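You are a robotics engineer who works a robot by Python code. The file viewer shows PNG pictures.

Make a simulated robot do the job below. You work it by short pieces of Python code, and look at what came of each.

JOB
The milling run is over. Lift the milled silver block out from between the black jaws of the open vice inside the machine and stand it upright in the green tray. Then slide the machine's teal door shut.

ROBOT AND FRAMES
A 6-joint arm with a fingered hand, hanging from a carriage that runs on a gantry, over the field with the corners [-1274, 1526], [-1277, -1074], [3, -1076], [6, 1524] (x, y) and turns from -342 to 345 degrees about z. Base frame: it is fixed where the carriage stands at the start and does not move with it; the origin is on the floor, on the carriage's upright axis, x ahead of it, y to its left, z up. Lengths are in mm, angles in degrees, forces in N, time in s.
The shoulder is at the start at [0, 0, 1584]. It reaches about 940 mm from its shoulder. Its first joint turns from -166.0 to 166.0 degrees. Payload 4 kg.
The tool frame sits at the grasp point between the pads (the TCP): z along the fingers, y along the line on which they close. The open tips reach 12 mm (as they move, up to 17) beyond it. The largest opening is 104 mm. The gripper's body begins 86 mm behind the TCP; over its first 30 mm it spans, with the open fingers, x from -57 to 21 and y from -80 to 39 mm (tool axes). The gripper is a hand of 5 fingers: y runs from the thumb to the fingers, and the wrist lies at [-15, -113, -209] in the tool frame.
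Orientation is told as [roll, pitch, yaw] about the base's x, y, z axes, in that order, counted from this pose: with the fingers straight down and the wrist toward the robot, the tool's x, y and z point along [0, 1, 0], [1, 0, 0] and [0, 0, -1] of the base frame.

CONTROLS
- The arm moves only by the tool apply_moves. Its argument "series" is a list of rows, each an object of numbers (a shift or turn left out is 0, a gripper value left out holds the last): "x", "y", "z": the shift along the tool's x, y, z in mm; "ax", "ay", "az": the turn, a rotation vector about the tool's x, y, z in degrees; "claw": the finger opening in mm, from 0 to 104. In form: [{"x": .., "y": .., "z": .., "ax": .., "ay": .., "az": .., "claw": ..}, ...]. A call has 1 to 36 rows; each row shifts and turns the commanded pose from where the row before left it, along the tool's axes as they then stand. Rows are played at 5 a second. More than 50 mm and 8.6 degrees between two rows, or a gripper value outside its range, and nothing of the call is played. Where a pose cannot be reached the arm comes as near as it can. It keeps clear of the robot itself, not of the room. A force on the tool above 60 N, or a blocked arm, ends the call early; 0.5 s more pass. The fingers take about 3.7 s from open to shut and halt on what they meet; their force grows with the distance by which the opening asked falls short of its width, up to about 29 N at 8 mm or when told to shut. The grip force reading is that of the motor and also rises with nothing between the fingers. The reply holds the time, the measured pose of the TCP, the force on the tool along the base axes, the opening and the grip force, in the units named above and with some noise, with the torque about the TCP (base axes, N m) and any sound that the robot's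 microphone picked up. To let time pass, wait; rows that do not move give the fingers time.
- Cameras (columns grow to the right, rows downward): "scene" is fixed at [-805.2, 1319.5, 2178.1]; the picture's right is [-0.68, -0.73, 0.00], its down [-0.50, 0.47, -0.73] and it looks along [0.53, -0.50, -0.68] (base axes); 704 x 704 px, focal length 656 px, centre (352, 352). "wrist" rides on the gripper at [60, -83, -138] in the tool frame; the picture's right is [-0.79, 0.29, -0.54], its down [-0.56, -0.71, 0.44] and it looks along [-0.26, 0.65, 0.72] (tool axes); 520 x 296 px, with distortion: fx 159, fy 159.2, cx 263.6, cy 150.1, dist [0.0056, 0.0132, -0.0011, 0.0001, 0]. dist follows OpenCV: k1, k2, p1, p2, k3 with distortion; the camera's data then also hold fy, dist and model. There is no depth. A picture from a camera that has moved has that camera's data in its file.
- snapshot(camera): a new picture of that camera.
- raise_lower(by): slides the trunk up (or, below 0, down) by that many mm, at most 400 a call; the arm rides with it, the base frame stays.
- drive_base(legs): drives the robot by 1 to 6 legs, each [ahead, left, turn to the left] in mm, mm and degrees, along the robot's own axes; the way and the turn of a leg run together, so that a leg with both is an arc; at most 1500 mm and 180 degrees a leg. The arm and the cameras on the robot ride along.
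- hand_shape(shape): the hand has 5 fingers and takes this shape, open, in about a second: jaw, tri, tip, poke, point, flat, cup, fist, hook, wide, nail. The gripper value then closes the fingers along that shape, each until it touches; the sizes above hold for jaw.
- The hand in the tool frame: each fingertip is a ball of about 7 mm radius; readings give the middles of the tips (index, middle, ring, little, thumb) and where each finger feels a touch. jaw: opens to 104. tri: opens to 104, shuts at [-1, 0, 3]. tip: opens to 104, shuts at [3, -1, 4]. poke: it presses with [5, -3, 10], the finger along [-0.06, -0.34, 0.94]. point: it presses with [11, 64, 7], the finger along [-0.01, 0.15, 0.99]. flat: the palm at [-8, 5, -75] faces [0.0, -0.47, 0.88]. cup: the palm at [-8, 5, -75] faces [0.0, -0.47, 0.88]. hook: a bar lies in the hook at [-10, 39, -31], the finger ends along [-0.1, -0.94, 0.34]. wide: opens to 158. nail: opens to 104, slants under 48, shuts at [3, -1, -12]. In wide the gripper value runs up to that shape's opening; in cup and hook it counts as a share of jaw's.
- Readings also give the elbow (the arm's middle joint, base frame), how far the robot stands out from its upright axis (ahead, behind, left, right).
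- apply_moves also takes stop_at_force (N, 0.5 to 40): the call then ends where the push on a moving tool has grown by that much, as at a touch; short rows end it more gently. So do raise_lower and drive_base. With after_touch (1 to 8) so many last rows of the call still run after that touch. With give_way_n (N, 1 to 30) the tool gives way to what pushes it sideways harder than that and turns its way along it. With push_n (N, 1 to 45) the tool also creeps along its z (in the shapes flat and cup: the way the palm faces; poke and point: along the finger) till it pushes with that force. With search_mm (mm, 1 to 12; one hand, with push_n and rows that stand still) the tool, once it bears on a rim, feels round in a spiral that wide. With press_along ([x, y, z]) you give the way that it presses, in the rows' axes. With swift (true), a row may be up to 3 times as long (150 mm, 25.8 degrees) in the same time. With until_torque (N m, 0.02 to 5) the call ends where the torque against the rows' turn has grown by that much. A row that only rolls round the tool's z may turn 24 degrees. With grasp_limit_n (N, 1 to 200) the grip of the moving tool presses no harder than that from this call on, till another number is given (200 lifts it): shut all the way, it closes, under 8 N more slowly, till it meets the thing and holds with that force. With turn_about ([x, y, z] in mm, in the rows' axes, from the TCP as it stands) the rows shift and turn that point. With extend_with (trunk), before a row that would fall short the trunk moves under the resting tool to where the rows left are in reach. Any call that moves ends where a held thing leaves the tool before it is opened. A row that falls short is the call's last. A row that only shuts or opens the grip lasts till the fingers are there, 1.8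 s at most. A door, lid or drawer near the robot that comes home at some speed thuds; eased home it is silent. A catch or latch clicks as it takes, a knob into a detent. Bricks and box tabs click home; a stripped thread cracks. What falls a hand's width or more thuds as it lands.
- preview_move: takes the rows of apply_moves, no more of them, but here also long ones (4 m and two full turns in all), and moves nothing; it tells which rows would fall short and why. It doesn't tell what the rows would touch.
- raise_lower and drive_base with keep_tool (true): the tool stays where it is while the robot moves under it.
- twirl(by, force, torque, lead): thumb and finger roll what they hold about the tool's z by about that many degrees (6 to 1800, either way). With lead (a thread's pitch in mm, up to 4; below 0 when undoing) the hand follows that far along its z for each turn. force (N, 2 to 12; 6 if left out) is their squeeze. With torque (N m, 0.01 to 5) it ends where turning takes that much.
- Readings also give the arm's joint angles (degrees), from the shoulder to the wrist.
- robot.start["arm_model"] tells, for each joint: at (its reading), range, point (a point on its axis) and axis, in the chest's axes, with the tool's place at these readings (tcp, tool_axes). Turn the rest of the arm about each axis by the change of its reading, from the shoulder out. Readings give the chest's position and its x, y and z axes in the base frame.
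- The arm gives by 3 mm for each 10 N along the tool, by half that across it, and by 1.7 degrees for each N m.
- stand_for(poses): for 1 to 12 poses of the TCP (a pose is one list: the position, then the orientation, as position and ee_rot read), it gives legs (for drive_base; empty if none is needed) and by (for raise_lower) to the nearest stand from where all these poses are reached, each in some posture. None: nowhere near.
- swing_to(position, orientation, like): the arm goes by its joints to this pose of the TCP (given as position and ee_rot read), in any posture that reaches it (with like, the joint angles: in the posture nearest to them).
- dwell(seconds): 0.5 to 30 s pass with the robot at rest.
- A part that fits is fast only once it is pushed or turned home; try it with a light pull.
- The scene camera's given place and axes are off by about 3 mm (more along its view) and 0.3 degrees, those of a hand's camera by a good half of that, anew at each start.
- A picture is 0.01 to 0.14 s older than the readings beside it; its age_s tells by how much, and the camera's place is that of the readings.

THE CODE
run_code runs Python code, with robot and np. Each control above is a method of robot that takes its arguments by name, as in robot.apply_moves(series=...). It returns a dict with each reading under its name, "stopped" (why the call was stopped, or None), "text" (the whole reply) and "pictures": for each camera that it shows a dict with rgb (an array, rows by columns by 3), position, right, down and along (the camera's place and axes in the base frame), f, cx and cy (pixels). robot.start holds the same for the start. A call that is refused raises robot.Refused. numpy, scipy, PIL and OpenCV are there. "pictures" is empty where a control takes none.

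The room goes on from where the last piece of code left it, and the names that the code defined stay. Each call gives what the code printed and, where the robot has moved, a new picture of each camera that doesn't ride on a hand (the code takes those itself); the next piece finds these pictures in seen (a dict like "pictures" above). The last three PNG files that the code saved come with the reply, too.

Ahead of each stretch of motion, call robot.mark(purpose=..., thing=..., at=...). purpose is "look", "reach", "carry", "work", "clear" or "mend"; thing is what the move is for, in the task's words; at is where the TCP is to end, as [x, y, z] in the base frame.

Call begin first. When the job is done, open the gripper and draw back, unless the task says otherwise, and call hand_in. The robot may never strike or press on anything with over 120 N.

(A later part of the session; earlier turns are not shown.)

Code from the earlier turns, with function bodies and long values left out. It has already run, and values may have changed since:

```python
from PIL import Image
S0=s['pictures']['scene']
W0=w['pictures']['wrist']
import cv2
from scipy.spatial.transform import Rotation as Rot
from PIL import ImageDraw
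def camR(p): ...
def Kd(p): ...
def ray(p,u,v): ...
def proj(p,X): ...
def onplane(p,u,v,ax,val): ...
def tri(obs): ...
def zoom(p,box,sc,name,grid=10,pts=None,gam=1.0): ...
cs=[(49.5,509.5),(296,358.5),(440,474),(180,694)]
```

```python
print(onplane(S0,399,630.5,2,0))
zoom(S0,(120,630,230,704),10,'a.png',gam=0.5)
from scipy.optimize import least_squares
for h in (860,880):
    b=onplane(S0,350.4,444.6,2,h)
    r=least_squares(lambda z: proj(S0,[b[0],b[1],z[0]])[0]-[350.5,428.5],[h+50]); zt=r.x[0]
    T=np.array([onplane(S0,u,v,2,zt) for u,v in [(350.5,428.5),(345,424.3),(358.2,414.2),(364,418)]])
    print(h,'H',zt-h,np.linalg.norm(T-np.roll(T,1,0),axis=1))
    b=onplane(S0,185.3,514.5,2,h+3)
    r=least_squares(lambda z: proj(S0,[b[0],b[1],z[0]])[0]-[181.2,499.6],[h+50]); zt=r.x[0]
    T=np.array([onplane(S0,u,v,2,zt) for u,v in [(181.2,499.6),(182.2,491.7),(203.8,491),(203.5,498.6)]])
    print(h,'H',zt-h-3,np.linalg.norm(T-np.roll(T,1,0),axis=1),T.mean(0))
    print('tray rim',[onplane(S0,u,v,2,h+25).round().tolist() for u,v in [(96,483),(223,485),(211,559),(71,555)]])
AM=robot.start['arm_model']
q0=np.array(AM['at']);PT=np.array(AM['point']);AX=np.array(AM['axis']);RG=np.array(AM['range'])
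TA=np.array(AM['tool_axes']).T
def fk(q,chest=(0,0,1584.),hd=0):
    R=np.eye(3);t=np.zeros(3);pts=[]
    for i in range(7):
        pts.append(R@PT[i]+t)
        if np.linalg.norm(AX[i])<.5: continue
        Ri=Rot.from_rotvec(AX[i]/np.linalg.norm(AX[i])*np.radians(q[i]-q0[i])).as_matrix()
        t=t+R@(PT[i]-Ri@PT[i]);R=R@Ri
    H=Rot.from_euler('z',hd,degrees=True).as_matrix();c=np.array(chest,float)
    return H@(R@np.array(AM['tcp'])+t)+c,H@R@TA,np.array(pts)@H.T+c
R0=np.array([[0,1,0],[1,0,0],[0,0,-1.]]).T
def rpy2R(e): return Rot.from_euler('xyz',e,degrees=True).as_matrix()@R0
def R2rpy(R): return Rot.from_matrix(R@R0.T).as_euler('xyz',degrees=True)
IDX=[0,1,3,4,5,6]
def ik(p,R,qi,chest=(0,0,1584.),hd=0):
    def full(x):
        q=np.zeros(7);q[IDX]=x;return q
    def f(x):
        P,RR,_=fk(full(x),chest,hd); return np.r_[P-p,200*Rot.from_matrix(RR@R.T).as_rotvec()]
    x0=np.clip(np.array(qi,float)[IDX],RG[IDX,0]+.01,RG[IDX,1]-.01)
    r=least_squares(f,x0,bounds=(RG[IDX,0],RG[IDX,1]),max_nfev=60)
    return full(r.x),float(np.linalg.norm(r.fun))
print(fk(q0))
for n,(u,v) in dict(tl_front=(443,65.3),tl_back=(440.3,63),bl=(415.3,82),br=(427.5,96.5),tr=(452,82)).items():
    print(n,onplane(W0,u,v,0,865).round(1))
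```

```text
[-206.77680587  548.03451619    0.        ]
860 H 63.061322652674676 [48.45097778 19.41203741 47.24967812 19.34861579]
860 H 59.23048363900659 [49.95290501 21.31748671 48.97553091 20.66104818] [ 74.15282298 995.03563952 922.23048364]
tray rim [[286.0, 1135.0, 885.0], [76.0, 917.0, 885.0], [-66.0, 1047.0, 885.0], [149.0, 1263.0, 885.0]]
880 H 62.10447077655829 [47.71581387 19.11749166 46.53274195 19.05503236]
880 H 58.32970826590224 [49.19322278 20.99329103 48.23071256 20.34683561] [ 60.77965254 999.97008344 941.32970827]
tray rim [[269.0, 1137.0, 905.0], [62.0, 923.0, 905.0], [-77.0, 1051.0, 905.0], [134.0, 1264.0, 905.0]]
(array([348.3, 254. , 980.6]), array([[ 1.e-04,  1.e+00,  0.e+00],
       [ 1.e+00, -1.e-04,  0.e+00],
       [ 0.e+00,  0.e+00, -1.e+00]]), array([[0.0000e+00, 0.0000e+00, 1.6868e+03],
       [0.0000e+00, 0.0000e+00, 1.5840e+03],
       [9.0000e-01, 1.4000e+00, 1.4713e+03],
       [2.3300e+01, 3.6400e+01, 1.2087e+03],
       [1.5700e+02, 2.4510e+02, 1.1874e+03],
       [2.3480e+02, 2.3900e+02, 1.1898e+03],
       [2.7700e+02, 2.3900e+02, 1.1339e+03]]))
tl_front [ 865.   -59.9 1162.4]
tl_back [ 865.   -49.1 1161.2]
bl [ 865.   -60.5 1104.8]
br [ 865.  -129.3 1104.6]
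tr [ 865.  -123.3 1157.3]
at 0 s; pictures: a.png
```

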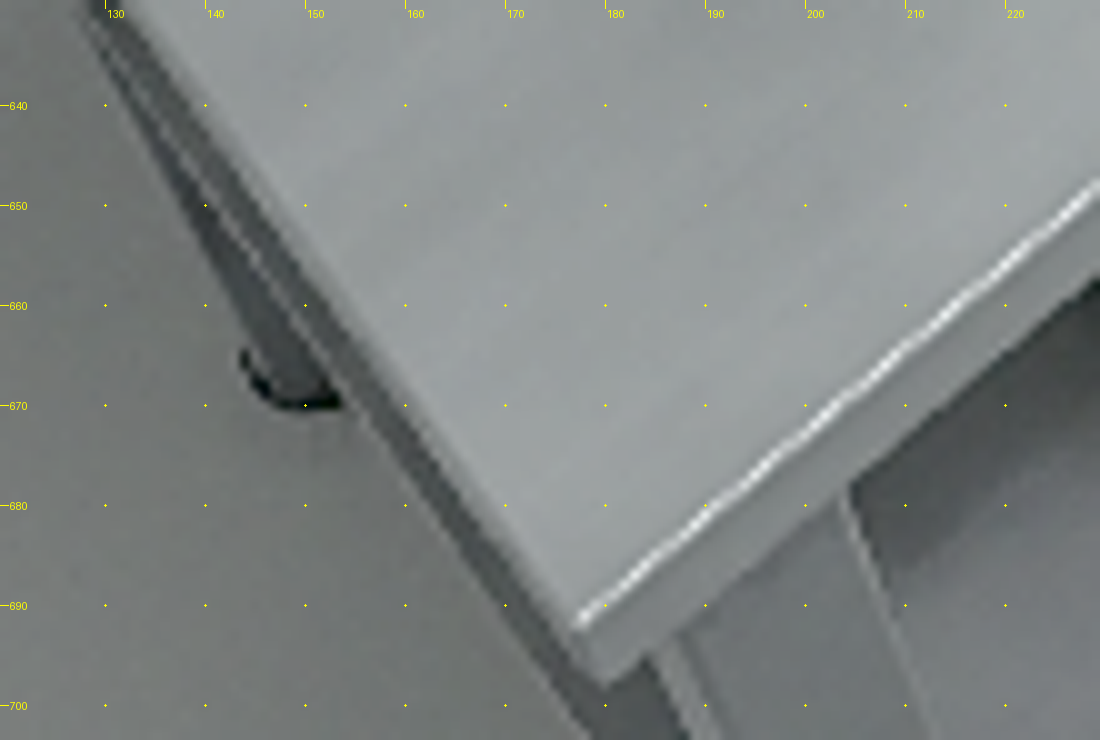

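```python
from scipy.spatial.transform import Slerp
from scipy.interpolate import CubicSpline, PchipInterpolator
last=robot.start
def pose(r=None):
    r=r or last; return np.array(r['position'],float),rpy2R(r['ee_rot'])
def plan(wps,start=None,step=40,astep=6.5,ease=True,nmin=2):
    """wps: list of (pos,R); smooth path through them, eased at both ends"""
    p0,Rs=start or pose()
    P=np.array([p0]+[np.array(w[0],float) for w in wps]);RR=Rot.from_matrix([Rs]+[w[1] for w in wps])
    d=np.array([max(np.linalg.norm(P[i+1]-P[i])/step,np.degrees((RR[i].inv()*RR[i+1]).magnitude())/astep,1e-3) for i in range(len(wps))])
    s=np.r_[0,np.cumsum(d)];cs=PchipInterpolator(s,P);sl=Slerp(s,RR)
    n=max(nmin,int(np.ceil(s[-1]+(2 if ease else 0))))
    w=np.ones(n)
    if ease and n>=5: w[0]=w[-1]=.33;w[1]=w[-2]=.7
    elif ease and n>=3: w[0]=w[-1]=.55
    t=np.minimum(np.cumsum(w)/w.sum()*s[-1],s[-1])
    return [(p0,Rs)]+[(cs(x),sl(x).as_matrix()) for x in t]
def rows_of(path,claw=None):
    rows=[]
    for (p,R),(p2,R2) in zip(path[:-1],path[1:]):
        d=R.T@(p2-p);a=np.degrees(Rot.from_matrix(R.T@R2).as_rotvec())
        rows.append(dict(zip(['x','y','z','ax','ay','az'],[round(float(v),3) for v in np.r_[d,a]])))
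    if claw is not None: rows[0]['claw']=claw
    return rows
def chk(path,q=None,chest=None,hd=None,every=2):
    q=np.array(last['joint angles'] if q is None else q);chest=last['chest position'] if chest is None else chest;hd=last['robot x, y, heading'][2] if hd is None else hd
    for i,(p,R) in enumerate(path):
        q,e=ik(p,R,q,chest,hd);pts=fk(q,chest,hd)[2]
        if i%every==0 or i==len(path)-1 or e>1: print(i,p.round(),q[IDX].round(),round(e,1),'el',pts[3].round(),'w1',pts[4].round(),'w2',pts[5].round())
    return q
def go(rows,**k):
    global last
    last=robot.apply_moves(series=rows,**k);print(last['text']);return last
for th in (0,10,15,18,20,22,25):
    print(th,robot.stand_for(poses=[[873,-75,1138,0,-th,0]])['text'])
Rg=rpy2R([0,-22,0]);print(Rg.round(2))
pth=plan([([580,-75,1240],Rg)],start=(np.array([352,164,981.]),R0))
q=chk(pth,chest=(4,-90,1584),hd=0)
for z in (1500,1400,1320): q=chk([pth[-1]],q,chest=(4,-90,z),hd=0)
q=chk(plan([([840,-75,1215],Rg),([873,-75,1138],Rg)],start=pth[-1]),q,chest=(4,-90,1320),hd=0)
```

```text
0 legs: None
by: None
10 legs: None
by: None
15 legs: None
by: None
18 legs: None
by: None
20 legs: None
by: None
22 legs: None
by: None
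25 legs: None
by: None
[[ 0.    0.93  0.37]
 [ 1.    0.    0.  ]
 [ 0.    0.37 -0.93]]
0 [352. 164. 981.] [-57.   1.  93.  62. -55.  -6.] 0.0 el [  27.  -54. 1209.] w1 [ 161.  155. 1188.] w2 [ 239.  149. 1190.]
2 [ 373.  142. 1005.] [-53.  -0.  98.  62. -55. -11.] 0.0 el [  26.  -60. 1208.] w1 [ 175.  139. 1205.] w2 [ 252.  127. 1210.]
4 [ 414.   99. 1052.] [-44.  -1. 106.  60. -57. -20.] 0.0 el [  28.  -66. 1208.] w1 [ 205.  106. 1238.] w2 [ 280.   84. 1248.]
6 [ 456.   55. 1099.] [-34.   0. 112.  54. -59. -25.] 0.0 el [  37.  -67. 1208.] w1 [ 237.   69. 1268.] w2 [ 308.   40. 1285.]
8 [ 497.   12. 1146.] [-24.   3. 116.  44. -63. -25.] 0.0 el [  55.  -68. 1210.] w1 [ 269.   27. 1294.] w2 [ 336.   -3. 1321.]
10 [ 538.  -31. 1192.] [-12.   6. 117.  26. -67. -17.] 0.0 el [  80.  -73. 1214.] w1 [ 301.  -25. 1318.] w2 [ 366.  -46. 1356.]
12 [ 573.  -68. 1232.] [ -2.  11. 116.   5. -69.  -3.] 0.0 el [ 110.  -86. 1221.] w1 [ 329.  -79. 1339.] w2 [ 391.  -83. 1386.]
13 [ 580.  -75. 1240.] [ -0.  12. 116.  -0. -69.   0.] 0.0 el [ 117.  -90. 1223.] w1 [ 335.  -90. 1344.] w2 [ 396.  -90. 1391.]
0 [ 580.  -75. 1240.] [ -0.  20. 122.   0. -83.  -0.] 0.0 el [ 167.  -90. 1159.] w1 [ 348.  -90. 1330.] w2 [ 396.  -90. 1391.]
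0 [ 580.  -75. 1240.] [ -0.  33. 125.   0. -99.  -0.] 0.0 el [ 240.  -90. 1105.] w1 [ 367.  -90. 1319.] w2 [ 396.  -90. 1391.]
0 [ 580.  -75. 1240.] [  -0.   45.  124.    0. -110.   -0.] 0.0 el [ 297.  -90. 1081.] w1 [ 381.  -90. 1315.] w2 [ 396.  -90. 1391.]
0 [ 580.  -75. 1240.] [  -0.   45.  124.    0. -110.   -0.] 0.0 el [ 297.  -90. 1081.] w1 [ 381.  -90. 1315.] w2 [ 396.  -90. 1391.]
2 [ 634.  -75. 1239.] [  -0.   48.  113.    0. -102.   -0.] 0.0 el [ 309.  -90. 1097.] w1 [ 425.  -90. 1317.] w2 [ 451.  -90. 1391.]
4 [ 725.  -75. 1235.] [ -0.  55.  92.   0. -88.  -0.] 0.0 el [ 333.  -90. 1135.] w1 [ 499.  -90. 1321.] w2 [ 541.  -90. 1387.]
6 [ 794.  -75. 1227.] [ -0.  62.  72.  -0. -76.   0.] 0.0 el [ 354.  -90. 1178.] w1 [ 555.  -90. 1324.] w2 [ 611.  -90. 1378.]
8 [ 843.  -75. 1213.] [ -0.  69.  54.  -0. -64.   0.] 0.0 el [ 368.  -90. 1219.] w1 [ 594.  -90. 1322.] w2 [ 660.  -90. 1365.]
10 [ 870.  -75. 1153.] [ -0.  70.  41.  -0. -52.   0.] 0.0 el [ 370.  -90. 1225.] w1 [ 613.  -90. 1276.] w2 [ 686.  -90. 1304.]
11 [ 873.  -75. 1138.] [ -0.  70.  38.  -0. -49.   0.] 0.0 el [ 370.  -90. 1225.] w1 [ 615.  -90. 1265.] w2 [ 689.  -90. 1289.]
at 0 s; pictures: scene
```

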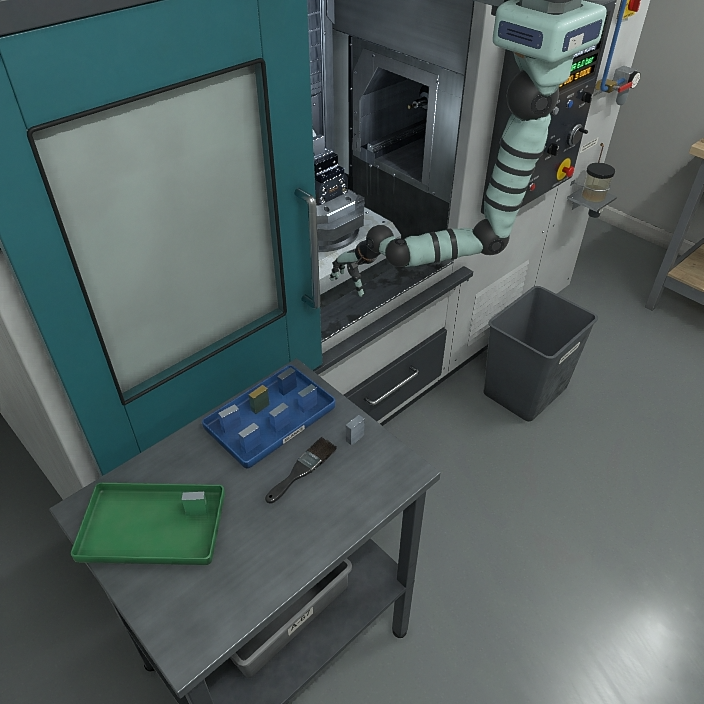

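```python
def pv(p,R):
    r=robot.preview_move(series=rows_of([pose(),(np.array(p,float),R)]));return r['text']
for th in (18,22,26,30,40,50):
    print(th,robot.stand_for(poses=[[873,-75,1138,0,-th,0]])['text'].replace('\n',' '),'|',pv([873,-75,1138],rpy2R([0,-th,0])))
def Rzy(z,y):
    z=np.array(z,float);z/=np.linalg.norm(z);y=np.array(y,float);y-=z*(y@z);y/=np.linalg.norm(y);return np.stack([np.cross(y,z),y,z],1)
for sg in (1,-1):
  for ph in (55,65,75,90):
    R=Rzy([np.sin(np.radians(ph)),0,-np.cos(np.radians(ph))],[0,sg,0])
    print(sg,ph,robot.stand_for(poses=[[873,-82,1140,*R2rpy(R).tolist()]])['text'].replace('\n',' '),'|',pv([873,-82,1140],R))
```

```text
18 legs: None by: None | would fall short: row 1 (row 1: the arm is stretched; short by 84.0 mm and 2.0 degrees; no clear posture reaches the last pose from here; with extend_with the robot looks for a place from which the rows are in reach)
fingertips at the last pose, as now bent (base frame): [[928.0, -65.0, 1154.0], [929.0, -86.0, 1153.0], [928.0, -107.0, 1157.0], [919.0, -131.0, 1173.0], [817.0, -76.0, 1119.0]]
22 legs: None by: None | would fall short: row 1 (row 1: the arm is stretched; short by 76.0 mm and 3.0 degrees; the last pose is in reach with the trunk moved by -200.0 mm; with extend_with the robot looks for a place from which the rows are in reach)
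fingertips at the last pose, as now bent (base frame): [[927.0, -65.0, 1158.0], [928.0, -86.0, 1157.0], [927.0, -107.0, 1161.0], [916.0, -131.0, 1176.0], [818.0, -76.0, 1115.0]]
26 legs: None by: None | would fall short: row 1 (row 1: the arm is stretched; short by 71.0 mm and 3.0 degrees; the last pose is in reach with the trunk moved by -150.0 mm; with extend_with the robot looks for a place from which the rows are in reach)
fingertips at the last pose, as now bent (base frame): [[926.0, -65.0, 1162.0], [927.0, -86.0, 1161.0], [925.0, -107.0, 1165.0], [913.0, -131.0, 1179.0], [820.0, -76.0, 1111.0]]
30 legs: None by: None | would fall short: row 1 (row 1: the arm is stretched; short by 67.0 mm and 3.0 degrees; the last pose is in reach with the trunk moved by -150.0 mm; with extend_with the robot looks for a place from which the rows are in reach)
fingertips at the last pose, as now bent (base frame): [[924.0, -65.0, 1165.0], [925.0, -86.0, 1165.0], [923.0, -107.0, 1168.0], [911.0, -131.0, 1182.0], [822.0, -76.0, 1108.0]]
40 legs: [] by: -300.0 | would fall short: row 1 (row 1: the arm is stretched; short by 67.0 mm and 4.0 degrees; the last pose is in reach with the trunk moved by -150.0 mm; with extend_with the robot looks for a place from which the rows are in reach)
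fingertips at the last pose, as now bent (base frame): [[918.0, -65.0, 1174.0], [920.0, -86.0, 1174.0], [917.0, -107.0, 1177.0], [902.0, -131.0, 1188.0], [828.0, -76.0, 1099.0]]
50 legs: [] by: -400.0 | would fall short: row 1 (row 1: the arm is stretched; short by 77.0 mm and 6.0 degrees; the last pose is in reach with the trunk moved by -150.0 mm; with extend_with the robot looks for a place from which the rows are in reach)
fingertips at the last pose, as now bent (base frame): [[912.0, -65.0, 1181.0], [913.0, -86.0, 1182.0], [910.0, -107.0, 1184.0], [893.0, -131.0, 1193.0], [836.0, -76.0, 1092.0]]
1 55 legs: None by: None | would fall short: row 1 (row 1: the arm is stretched; short by 132.0 mm and 21.0 degrees; no clear posture reaches the last pose from here; with extend_with the robot looks for a place from which the rows are in reach)
fingertips at the last pose, as now bent (base frame): [[868.0, -25.0, 1130.0], [881.0, -24.0, 1147.0], [890.0, -24.0, 1166.0], [889.0, -28.0, 1196.0], [874.0, -142.0, 1140.0]]
1 65 legs: None by: None | would fall short: row 1 (row 1: the arm is stretched; short by 124.0 mm and 20.0 degrees; no clear posture reaches the last pose from here; with extend_with the robot looks for a place from which the rows are in reach)
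fingertips at the last pose, as now bent (base frame): [[870.0, -25.0, 1130.0], [880.0, -24.0, 1148.0], [885.0, -24.0, 1169.0], [879.0, -28.0, 1198.0], [874.0, -142.0, 1140.0]]
1 75 legs: None by: None | would fall short: row 1 (row 1: the arm is stretched; short by 124.0 mm and 21.0 degrees; no clear posture reaches the last pose from here; with extend_with the robot looks for a place from which the rows are in reach)
fingertips at the last pose, as now bent (base frame): [[872.0, -25.0, 1130.0], [879.0, -24.0, 1150.0], [880.0, -24.0, 1171.0], [869.0, -28.0, 1199.0], [874.0, -142.0, 1140.0]]
1 90 legs: [[0.7, -149.6, 0.0]] by: -400.0 | would fall short: row 1 (row 1: the arm is stretched; short by 139.0 mm and 26.0 degrees; no clear posture reaches the last pose from here; with extend_with the robot looks for a place from which the rows are in reach)
fingertips at the last pose, as now bent (base frame): [[875.0, -25.0, 1130.0], [876.0, -24.0, 1151.0], [872.0, -24.0, 1172.0], [854.0, -28.0, 1196.0], [874.0, -142.0, 1141.0]]
-1 55 legs: None by: None | would fall short: row 1 (row 1: the arm is stretched; short by 112.0 mm and 18.0 degrees; no clear posture reaches the last pose from here; with extend_with the robot looks for a place from which the rows are in reach)
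fingertips at the last pose, as now bent (base frame): [[881.0, -141.0, 1148.0], [869.0, -142.0, 1130.0], [854.0, -142.0, 1115.0], [826.0, -138.0, 1106.0], [874.0, -24.0, 1140.0]]
-1 65 legs: None by: None | would fall short: row 1 (row 1: the arm is stretched; short by 112.0 mm and 18.0 degrees; the last pose is in reach with the trunk moved by -300.0 mm; with extend_with the robot looks for a place from which the rows are in reach)
fingertips at the last pose, as now bent (base frame): [[879.0, -141.0, 1150.0], [871.0, -142.0, 1130.0], [859.0, -142.0, 1113.0], [832.0, -138.0, 1099.0], [874.0, -24.0, 1140.0]]
-1 75 legs: [] by: -400.0 | would fall short: row 1 (row 1: the arm is stretched; short by 123.0 mm and 21.0 degrees; the last pose is in reach with the trunk moved by -250.0 mm; with extend_with the robot looks for a place from which the rows are in reach)
fingertips at the last pose, as now bent (base frame): [[878.0, -141.0, 1151.0], [873.0, -142.0, 1130.0], [864.0, -142.0, 1111.0], [840.0, -138.0, 1092.0], [874.0, -24.0, 1140.0]]
-1 90 legs: [] by: -400.0 | would fall short: row 1 (row 1: the arm is stretched; short by 150.0 mm and 28.0 degrees; the last pose is in reach with the trunk moved by -300.0 mm; with extend_with the robot looks for a place from which the rows are in reach)
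fingertips at the last pose, as now bent (base frame): [[875.0, -141.0, 1152.0], [876.0, -142.0, 1131.0], [872.0, -142.0, 1110.0], [854.0, -138.0, 1086.0], [874.0, -24.0, 1141.0]]
at 0 s; pictures: scene
```

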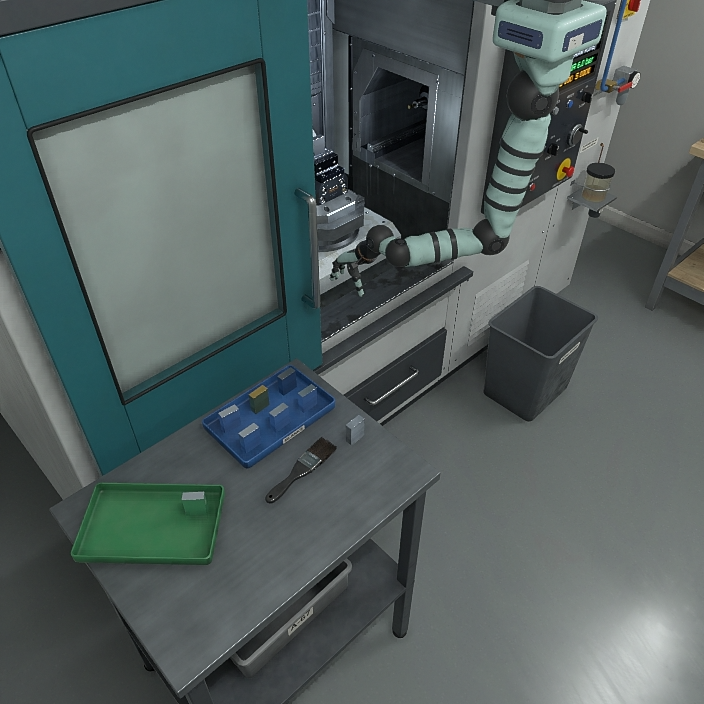

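```python
Rg=rpy2R([0,-20,0])
robot.mark(purpose='reach',thing='milled silver block',at=[600,-75,1230])
last=robot.drive_base(legs=[[3,-93,0]]);print(last['text'])
W1=robot.snapshot(camera='wrist')['pictures']['wrist']
rows=rows_of(plan([([600,-75,1230],Rg)]),claw=62)
p=robot.preview_move(series=rows);print(p['text'])
if 'would fall short' not in p['text']: go(rows)
W2=robot.snapshot(camera='wrist')['pictures']['wrist']
def big(p,n='w.png',gam=1.): Image.fromarray((255*(p['rgb']/255.)**gam).astype(np.uint8)).resize((1560,888),Image.LANCZOS).save(n)
big(W1,'w1.png');big(W2,'w2.png')
```

```text
time: 1.4
position: [349.2, 160.9, 981.8]
ee_rot: [0.0, 0.1, 0.1]
ft_force: [0.0, 0.0, 0.1]
torque: [0.02, -0.01, -0.01]
width: 104.1
grasp_force: 0.0
shape: jaw
fingertips: [[11.1, 57.9, 3.0], [-9.7, 59.8, 4.1], [-31.4, 59.2, 0.0], [-55.0, 55.5, -18.2], [-0.7, -59.6, 1.6]]
joint angles: [-57.4, 0.9, 0.0, 92.9, 61.8, -54.9, -5.5]
elbow: [23.6, -56.5, 1212.1]
trunk travel left (down, up): [-535.0, 63.0]
robot x, y, heading: [3.6, -92.2, 0.4]
stands out: [424.0, 98.0, 333.0, 98.0]
chest position: [1.0, -92.5, 1584.8]
chest axes: [[1.0, 0.0, 0.0], [0.0, 1.0, 0.0001], [0.0, -0.0001, 1.0]]
every row is in reach
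fingertips at the last pose, as now bent (base frame): [[655.0, -64.0, 1247.0], [656.0, -85.0, 1246.0], [655.0, -106.0, 1250.0], [645.0, -130.0, 1266.0], [544.0, -75.0, 1208.0]]
time: 4.3
position: [599.8, -74.4, 1229.6]
ee_rot: [0.1, -20.0, -0.2]
ft_force: [1.2, 0.2, -0.4]
torque: [-0.02, 0.03, -0.01]
width: 61.2
grasp_force: 0.0
shape: jaw
fingertips: [[8.5, 37.7, 5.4], [-10.0, 38.1, 4.3], [-29.2, 39.0, 0.1], [-49.5, 35.1, -11.0], [-0.4, -39.7, 3.1]]
joint angles: [-0.8, 15.1, 0.0, 110.2, 2.1, -68.4, -1.4]
elbow: [134.0, -90.0, 1233.0]
joints allow a turn about the tool's z of: [0.0, 0.0]
trunk travel left (down, up): [-535.0, 63.0]
robot x, y, heading: [3.6, -92.7, 0.4]
stands out: [652.0, 94.0, 104.0, 94.0]
chest position: [1.1, -93.0, 1584.8]
chest axes: [[1.0, 0.0, 0.0002], [0.0, 1.0, 0.0], [-0.0002, 0.0, 1.0]]
at 4 s; pictures: scene, w1.png, w2.png
```

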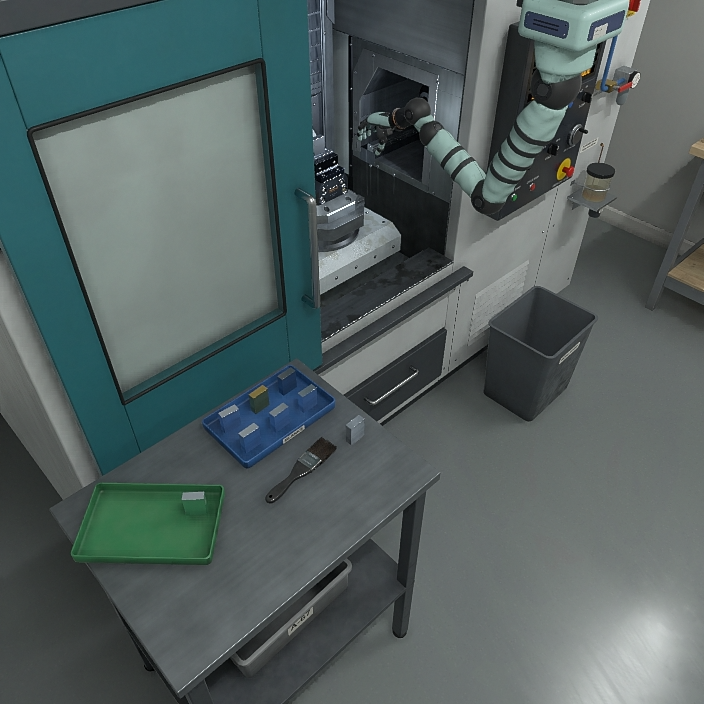

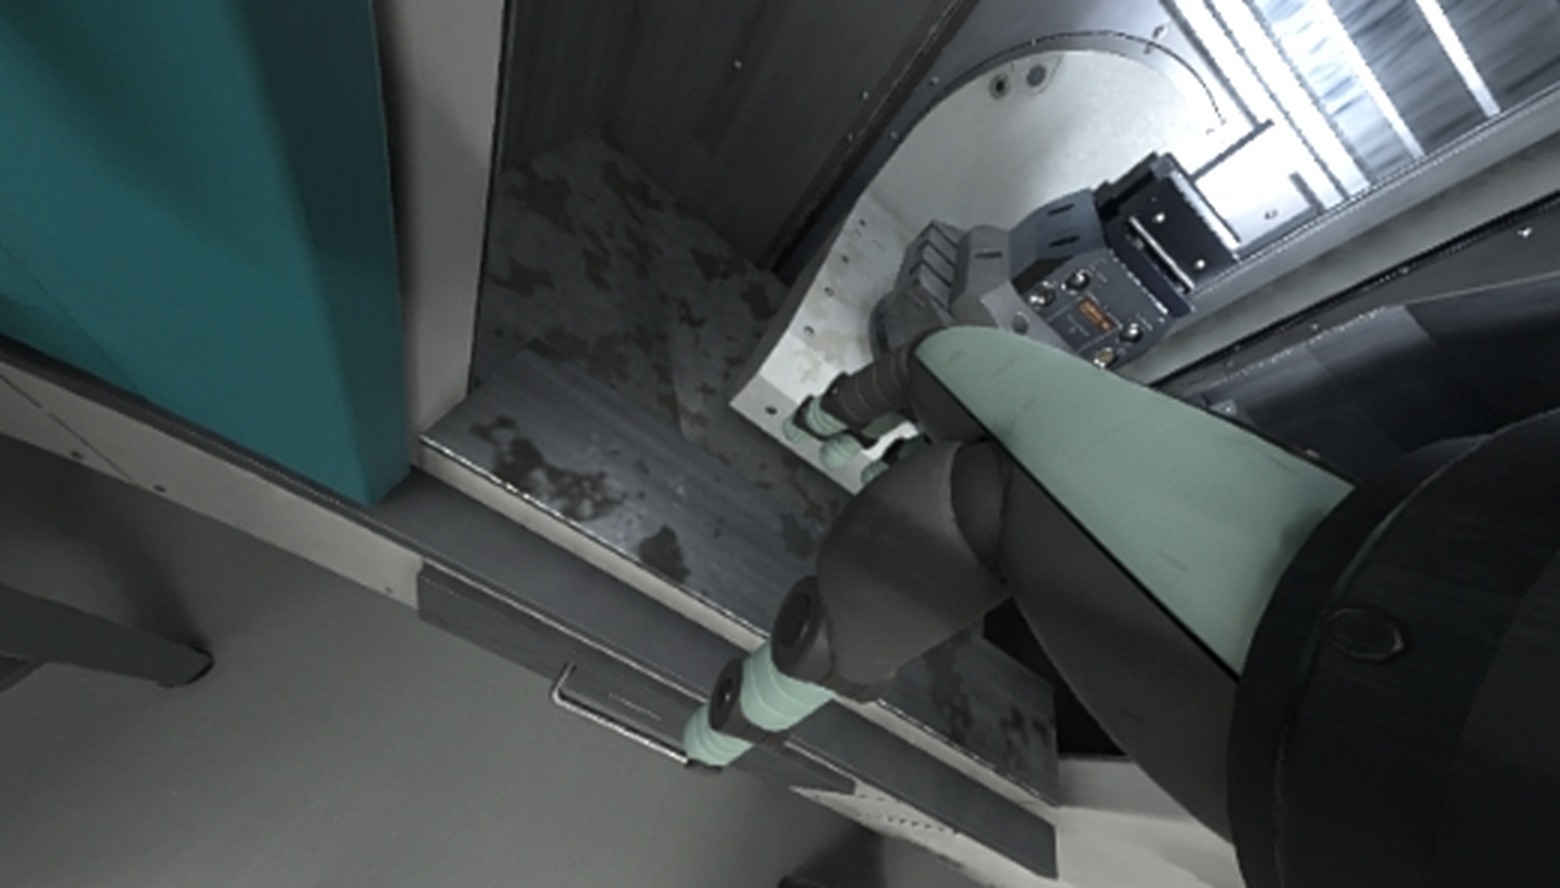

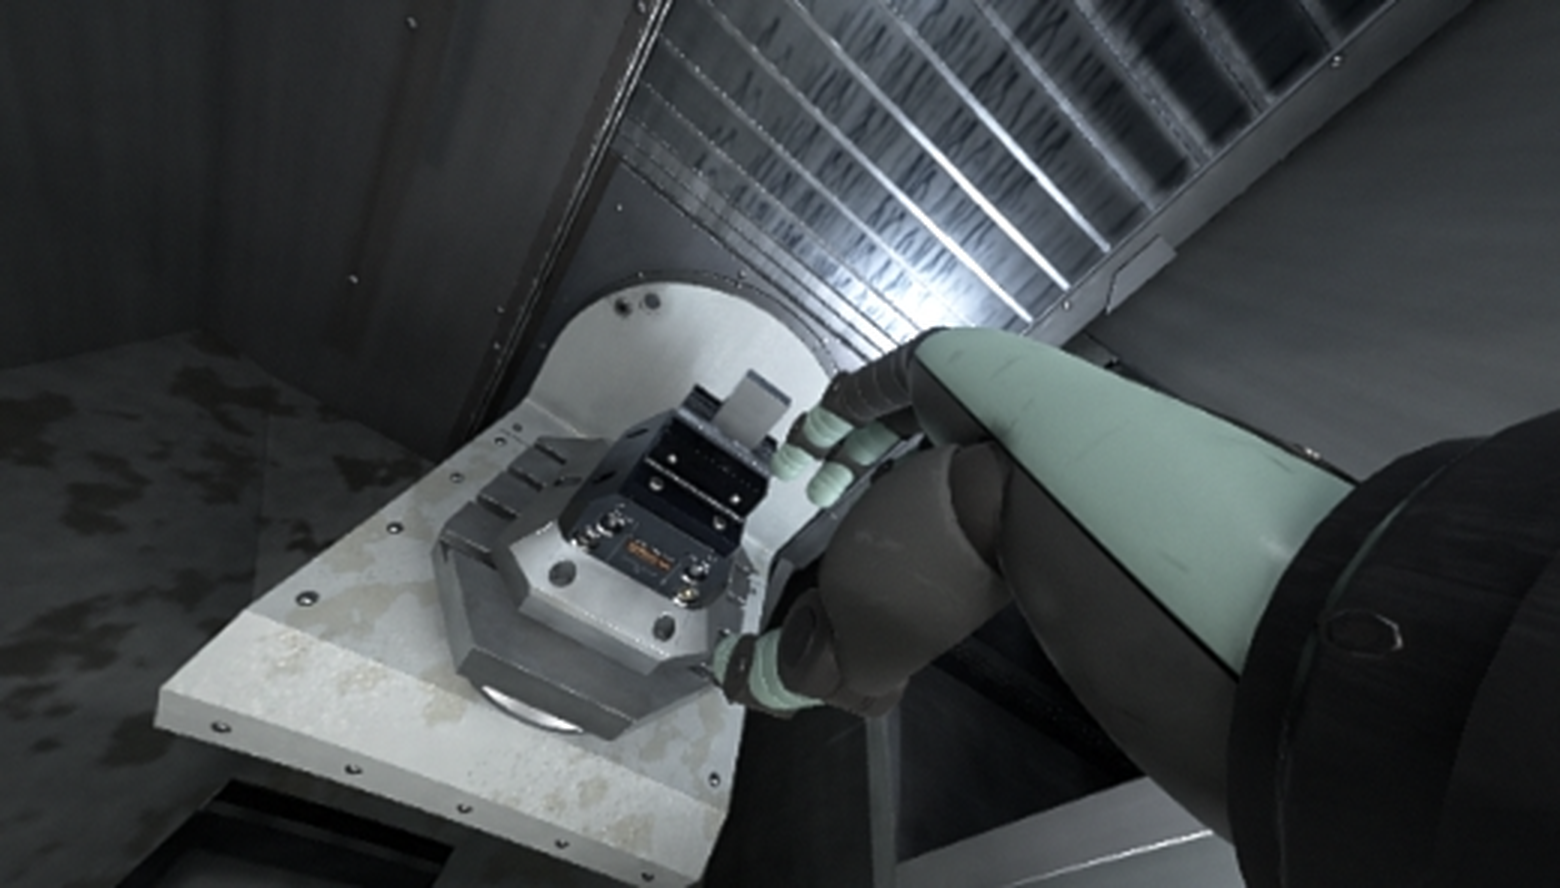

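```python
def snap(cam='wrist',n=4):
    ps=[robot.snapshot(camera=cam)['pictures'][cam] for i in range(n)]
    p=dict(ps[-1]);p['rgb']=np.mean([x['rgb'] for x in ps],0).round().astype(np.uint8)
    for k in('position','right','down','along'): p[k]=np.mean([x[k] for x in ps],0)
    return p
W2=snap();print(W2['position'])
zoom(W2,(200,110,280,200),12,'a.png',grid=5,gam=.7)
zoom(W1,(350,25,460,120),10,'b.png',grid=10,gam=1.2)
```

```text
[ 473.6  -13.9 1330.7]
at 4 s; pictures: a.png, b.png
```

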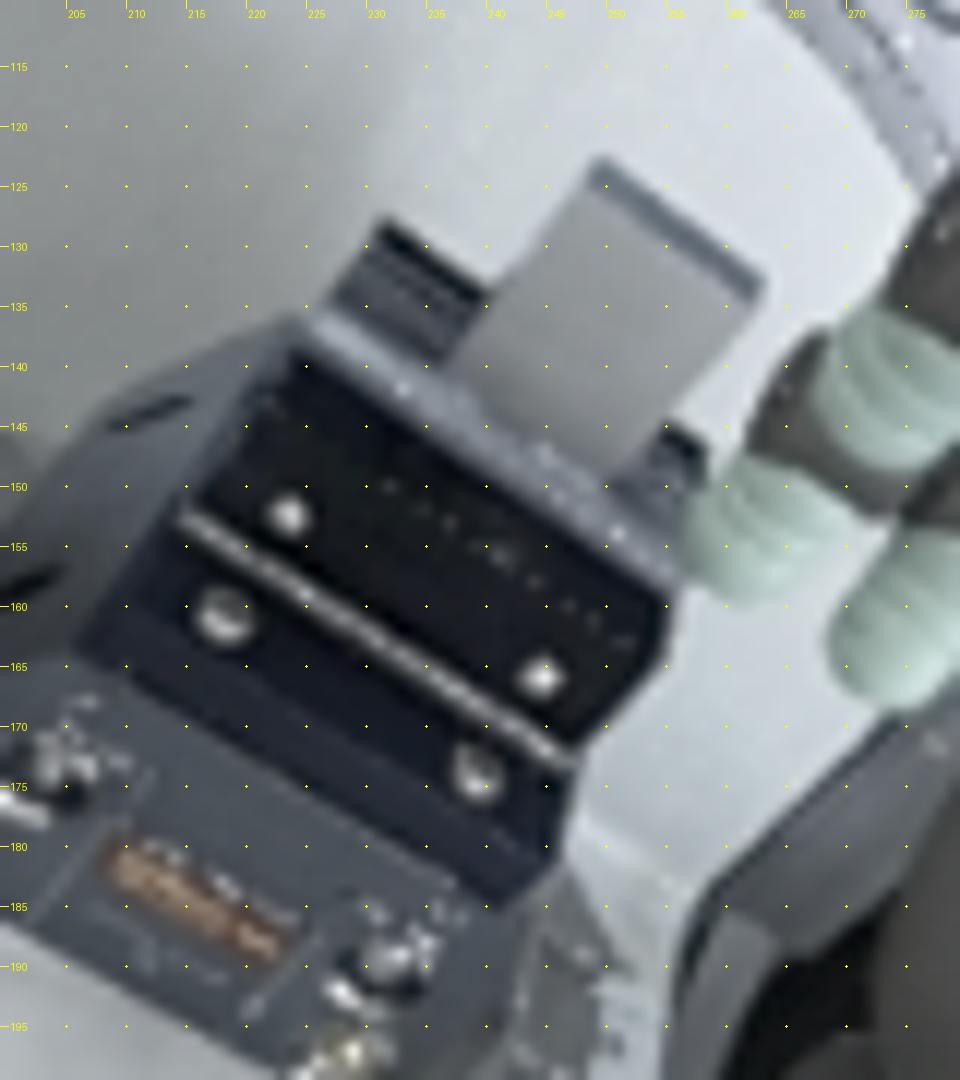

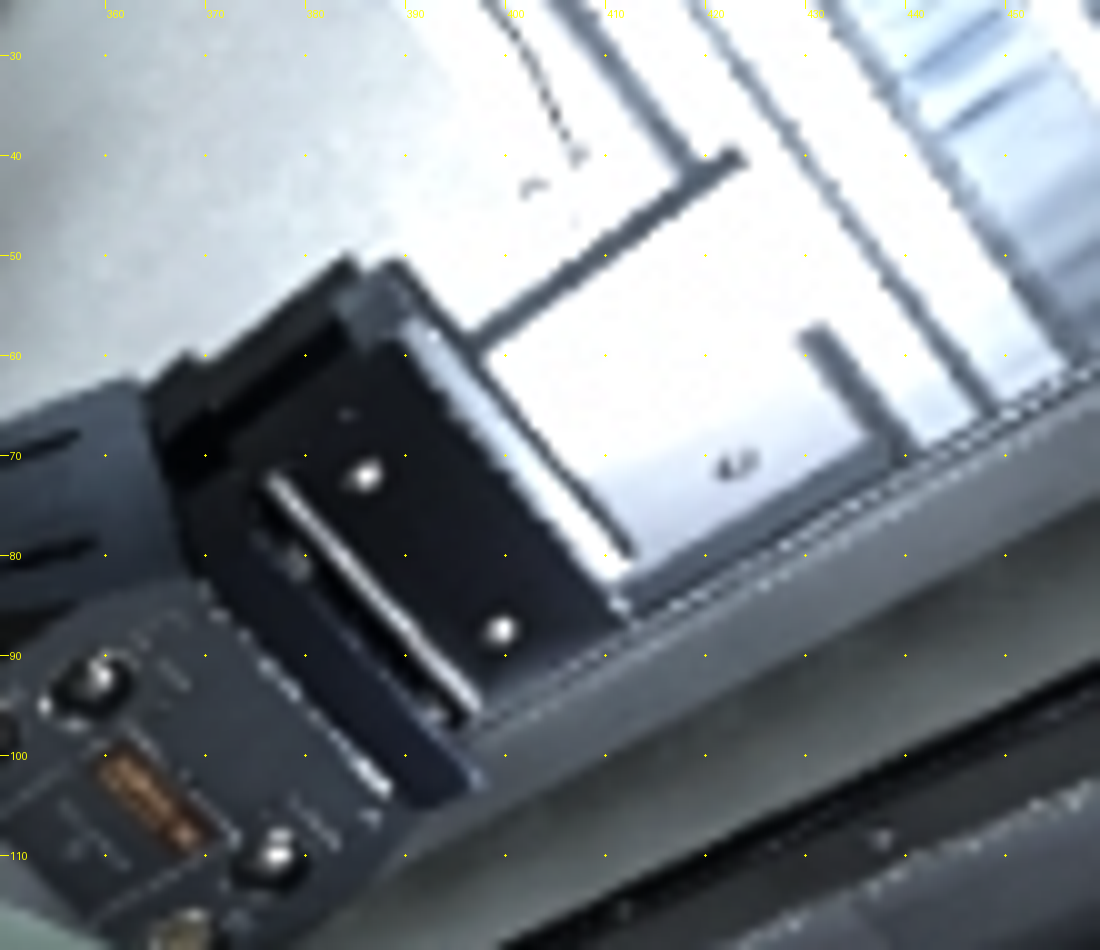

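```python
print('screwL',tri([(W0,404.6,93.2),(W1,386.1,71.9),(W2,223.6,152.4)]))
print('screwR',tri([(W0,417.2,107.2),(W1,399.7,87.4),(W2,244.7,166)]))
print('logo',tri([(W0,382.5,122.3),(W1,365,104.3),(W2,215.7,184.8)]))
print('top L front',tri([(W0,443,65.3),(W1,424.4,40.6),(W2,248.3,124.5)]))
print('top L back',tri([(W0,440.3,63),(W1,422.6,38.6),(W2,249.7,122.2)]))
print('top R front',tri([(S0,323.6,135.4),(W2,262.3,135.2)]))
for n,(u,v) in dict(lf=(248.3,124.5),lb=(249.7,122.2),rf=(262.3,135.2),rb=(263.4,132.5)).items(): print(n,onplane(W2,u,v,2,1161).round(1))
print('rear jaw back L',tri([(W0,401,70.3),(W1,384.3,49.7),(W2,231.6,127.4)]))
for n,(u,v) in dict(rj_back=(231.6,127.4),rj_front=(230.3,129.7),fj_back=(226.5,135.2),fj_front=(224,138),fj_r=(256,159.5)).items(): print(n,onplane(W2,u,v,2,1103).round(1))
print(proj(W2,[[870,-85,z] for z in (1300,1400,1500,1600,1700)]))
```

```text
screwL (array([ 813.4,  -43. , 1075.3]), [0.6, 1.6, 1.1])
screwR (array([ 813.8, -109.8, 1075.1]), [0.6, 1.6, 1.0])
logo (array([781.7, -76.3, 993.3]), [0.2, 1.3, 1.1])
top L front (array([ 854.6,  -53.9, 1161.5]), [0.5, 2.3, 1.8])
top L back (array([ 872.4,  -54.5, 1161.9]), [0.8, 2.1, 1.4])
top R front (array([ 867.9, -102.1, 1158.4]), [2.3, 2.3])
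lf [ 858.5  -52.8 1161. ]
lb [ 876.4  -53.7 1161. ]
rf [ 856.3  -99.1 1161. ]
rb [ 875.6 -100.8 1161. ]
rear jaw back L (array([ 911.4,  -25.2, 1096.4]), [0.9, 2.2, 1.5])
rj_back [ 900.7  -23.7 1103. ]
rj_front [ 884.7  -24.1 1103. ]
fj_back [ 847.9  -23.6 1103. ]
fj_front [ 829.5  -22.1 1103. ]
fj_r [ 830.  -124.6 1103. ]
[[ 294.17100538   87.44190581]
 [ 328.7367       45.89167315]
 [ 377.46045692  -13.22596671]
 [ 464.53560913 -120.8975276 ]
 [ 734.92968011 -460.58332497]]
at 4 s; pictures: none, as the robot has not moved
```

```python
Rg=rpy2R([0,-16.5,0])
robot.mark(purpose='reach',thing='milled silver block',at=[850,-70,1188])
last=robot.raise_lower(by=-262,keep_tool=True);print(last['text'])
pth=plan([([790,-71,1208],Rg),([850,-70,1188],Rg)])
chk(pth)
rows=rows_of(pth)
p=robot.preview_move(series=rows);print(p['text'])
if 'would fall short' not in p['text'] and not last['stopped']: go(rows)
W3=snap();big(W3,gam=.8)
zoom(W3,(150,110,310,260),7,'a.png',grid=10,gam=.7)
```

```text
time: 5.8
position: [599.6, -74.1, 1229.8]
ee_rot: [0.2, -20.1, -0.3]
ft_force: [-0.2, 0.5, 0.2]
torque: [0.0, -0.01, -0.01]
width: 61.2
grasp_force: 0.1
shape: jaw
fingertips: [[8.5, 37.7, 5.4], [-10.0, 38.1, 4.3], [-29.2, 39.0, 0.1], [-49.5, 35.1, -11.0], [-0.4, -39.7, 3.1]]
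joint angles: [-1.8, 20.0, 0.0, 114.8, 7.4, -77.7, -6.1]
elbow: [161.9, -86.9, 1189.3]
out of reach, approached as far as the arm can: row 1
trunk travel left (down, up): [-476.0, 122.0]
robot x, y, heading: [3.6, -92.7, 0.4]
stands out: [652.0, 94.0, 104.0, 94.0]
chest position: [1.1, -92.8, 1527.1]
chest axes: [[1.0, 0.0, 0.0], [0.0, 1.0, 0.0], [0.0, 0.0, 1.0]]
0 [ 600.  -74. 1230.] [ -2.  20. 115.   9. -77.  -7.] 0.0 el [ 165.  -87. 1187.] w1 [ 366.  -79. 1333.] w2 [ 421.  -89. 1387.]
2 [ 638.  -73. 1229.] [ -1.  25. 107.   5. -75.  -3.] 0.0 el [ 193.  -88. 1202.] w1 [ 402.  -84. 1337.] w2 [ 461.  -88. 1388.]
4 [ 710.  -72. 1221.] [ -1.  35.  89.   2. -68.  -1.] 0.0 el [ 245.  -89. 1239.] w1 [ 472.  -85. 1342.] w2 [ 537.  -87. 1385.]
6 [ 780.  -71. 1210.] [ -0.  46.  66.   1. -58.  -1.] 0.0 el [ 297.  -89. 1292.] w1 [ 539.  -86. 1349.] w2 [ 611.  -86. 1378.]
8 [ 839.  -70. 1192.] [ -0.  60.  35.   1. -42.  -0.] 0.0 el [ 345.  -88. 1370.] w1 [ 593.  -85. 1354.] w2 [ 671.  -85. 1361.]
9 [ 850.  -70. 1188.] [ -0.  66.  21.   1. -34.   0.] 0.0 el [ 360.  -88. 1409.] w1 [ 604.  -85. 1360.] w2 [ 682.  -85. 1356.]
every row is in reach
fingertips at the last pose, as now bent (base frame): [[887.0, -62.0, 1195.0], [887.0, -81.0, 1195.0], [887.0, -100.0, 1200.0], [880.0, -121.0, 1209.0], [813.0, -71.0, 1174.0]]
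time: 8.2
position: [849.2, -70.2, 1187.1]
ee_rot: [0.0, -16.5, 0.0]
ft_force: [0.0, -0.8, -0.1]
torque: [0.0, 0.0, 0.03]
width: 61.2
grasp_force: 0.2
shape: jaw
fingertips: [[8.5, 37.7, 5.4], [-10.0, 38.1, 4.3], [-29.2, 39.0, 0.1], [-49.5, 35.1, -11.0], [-0.4, -39.7, 3.1]]
joint angles: [-0.8, 65.5, 0.0, 22.6, 0.8, -34.6, 0.0]
elbow: [357.9, -87.6, 1402.6]
joints allow a turn about the tool's z of: [10.0, 0.0]
trunk travel left (down, up): [-476.0, 122.0]
robot x, y, heading: [3.6, -92.7, 0.4]
stands out: [905.0, 94.0, 104.0, 94.0]
chest position: [1.1, -92.8, 1527.1]
chest axes: [[1.0, 0.0, 0.0001], [0.0, 1.0, 0.0], [-0.0001, 0.0, 1.0]]
at 8 s; pictures: scene, w.png, a.png
```

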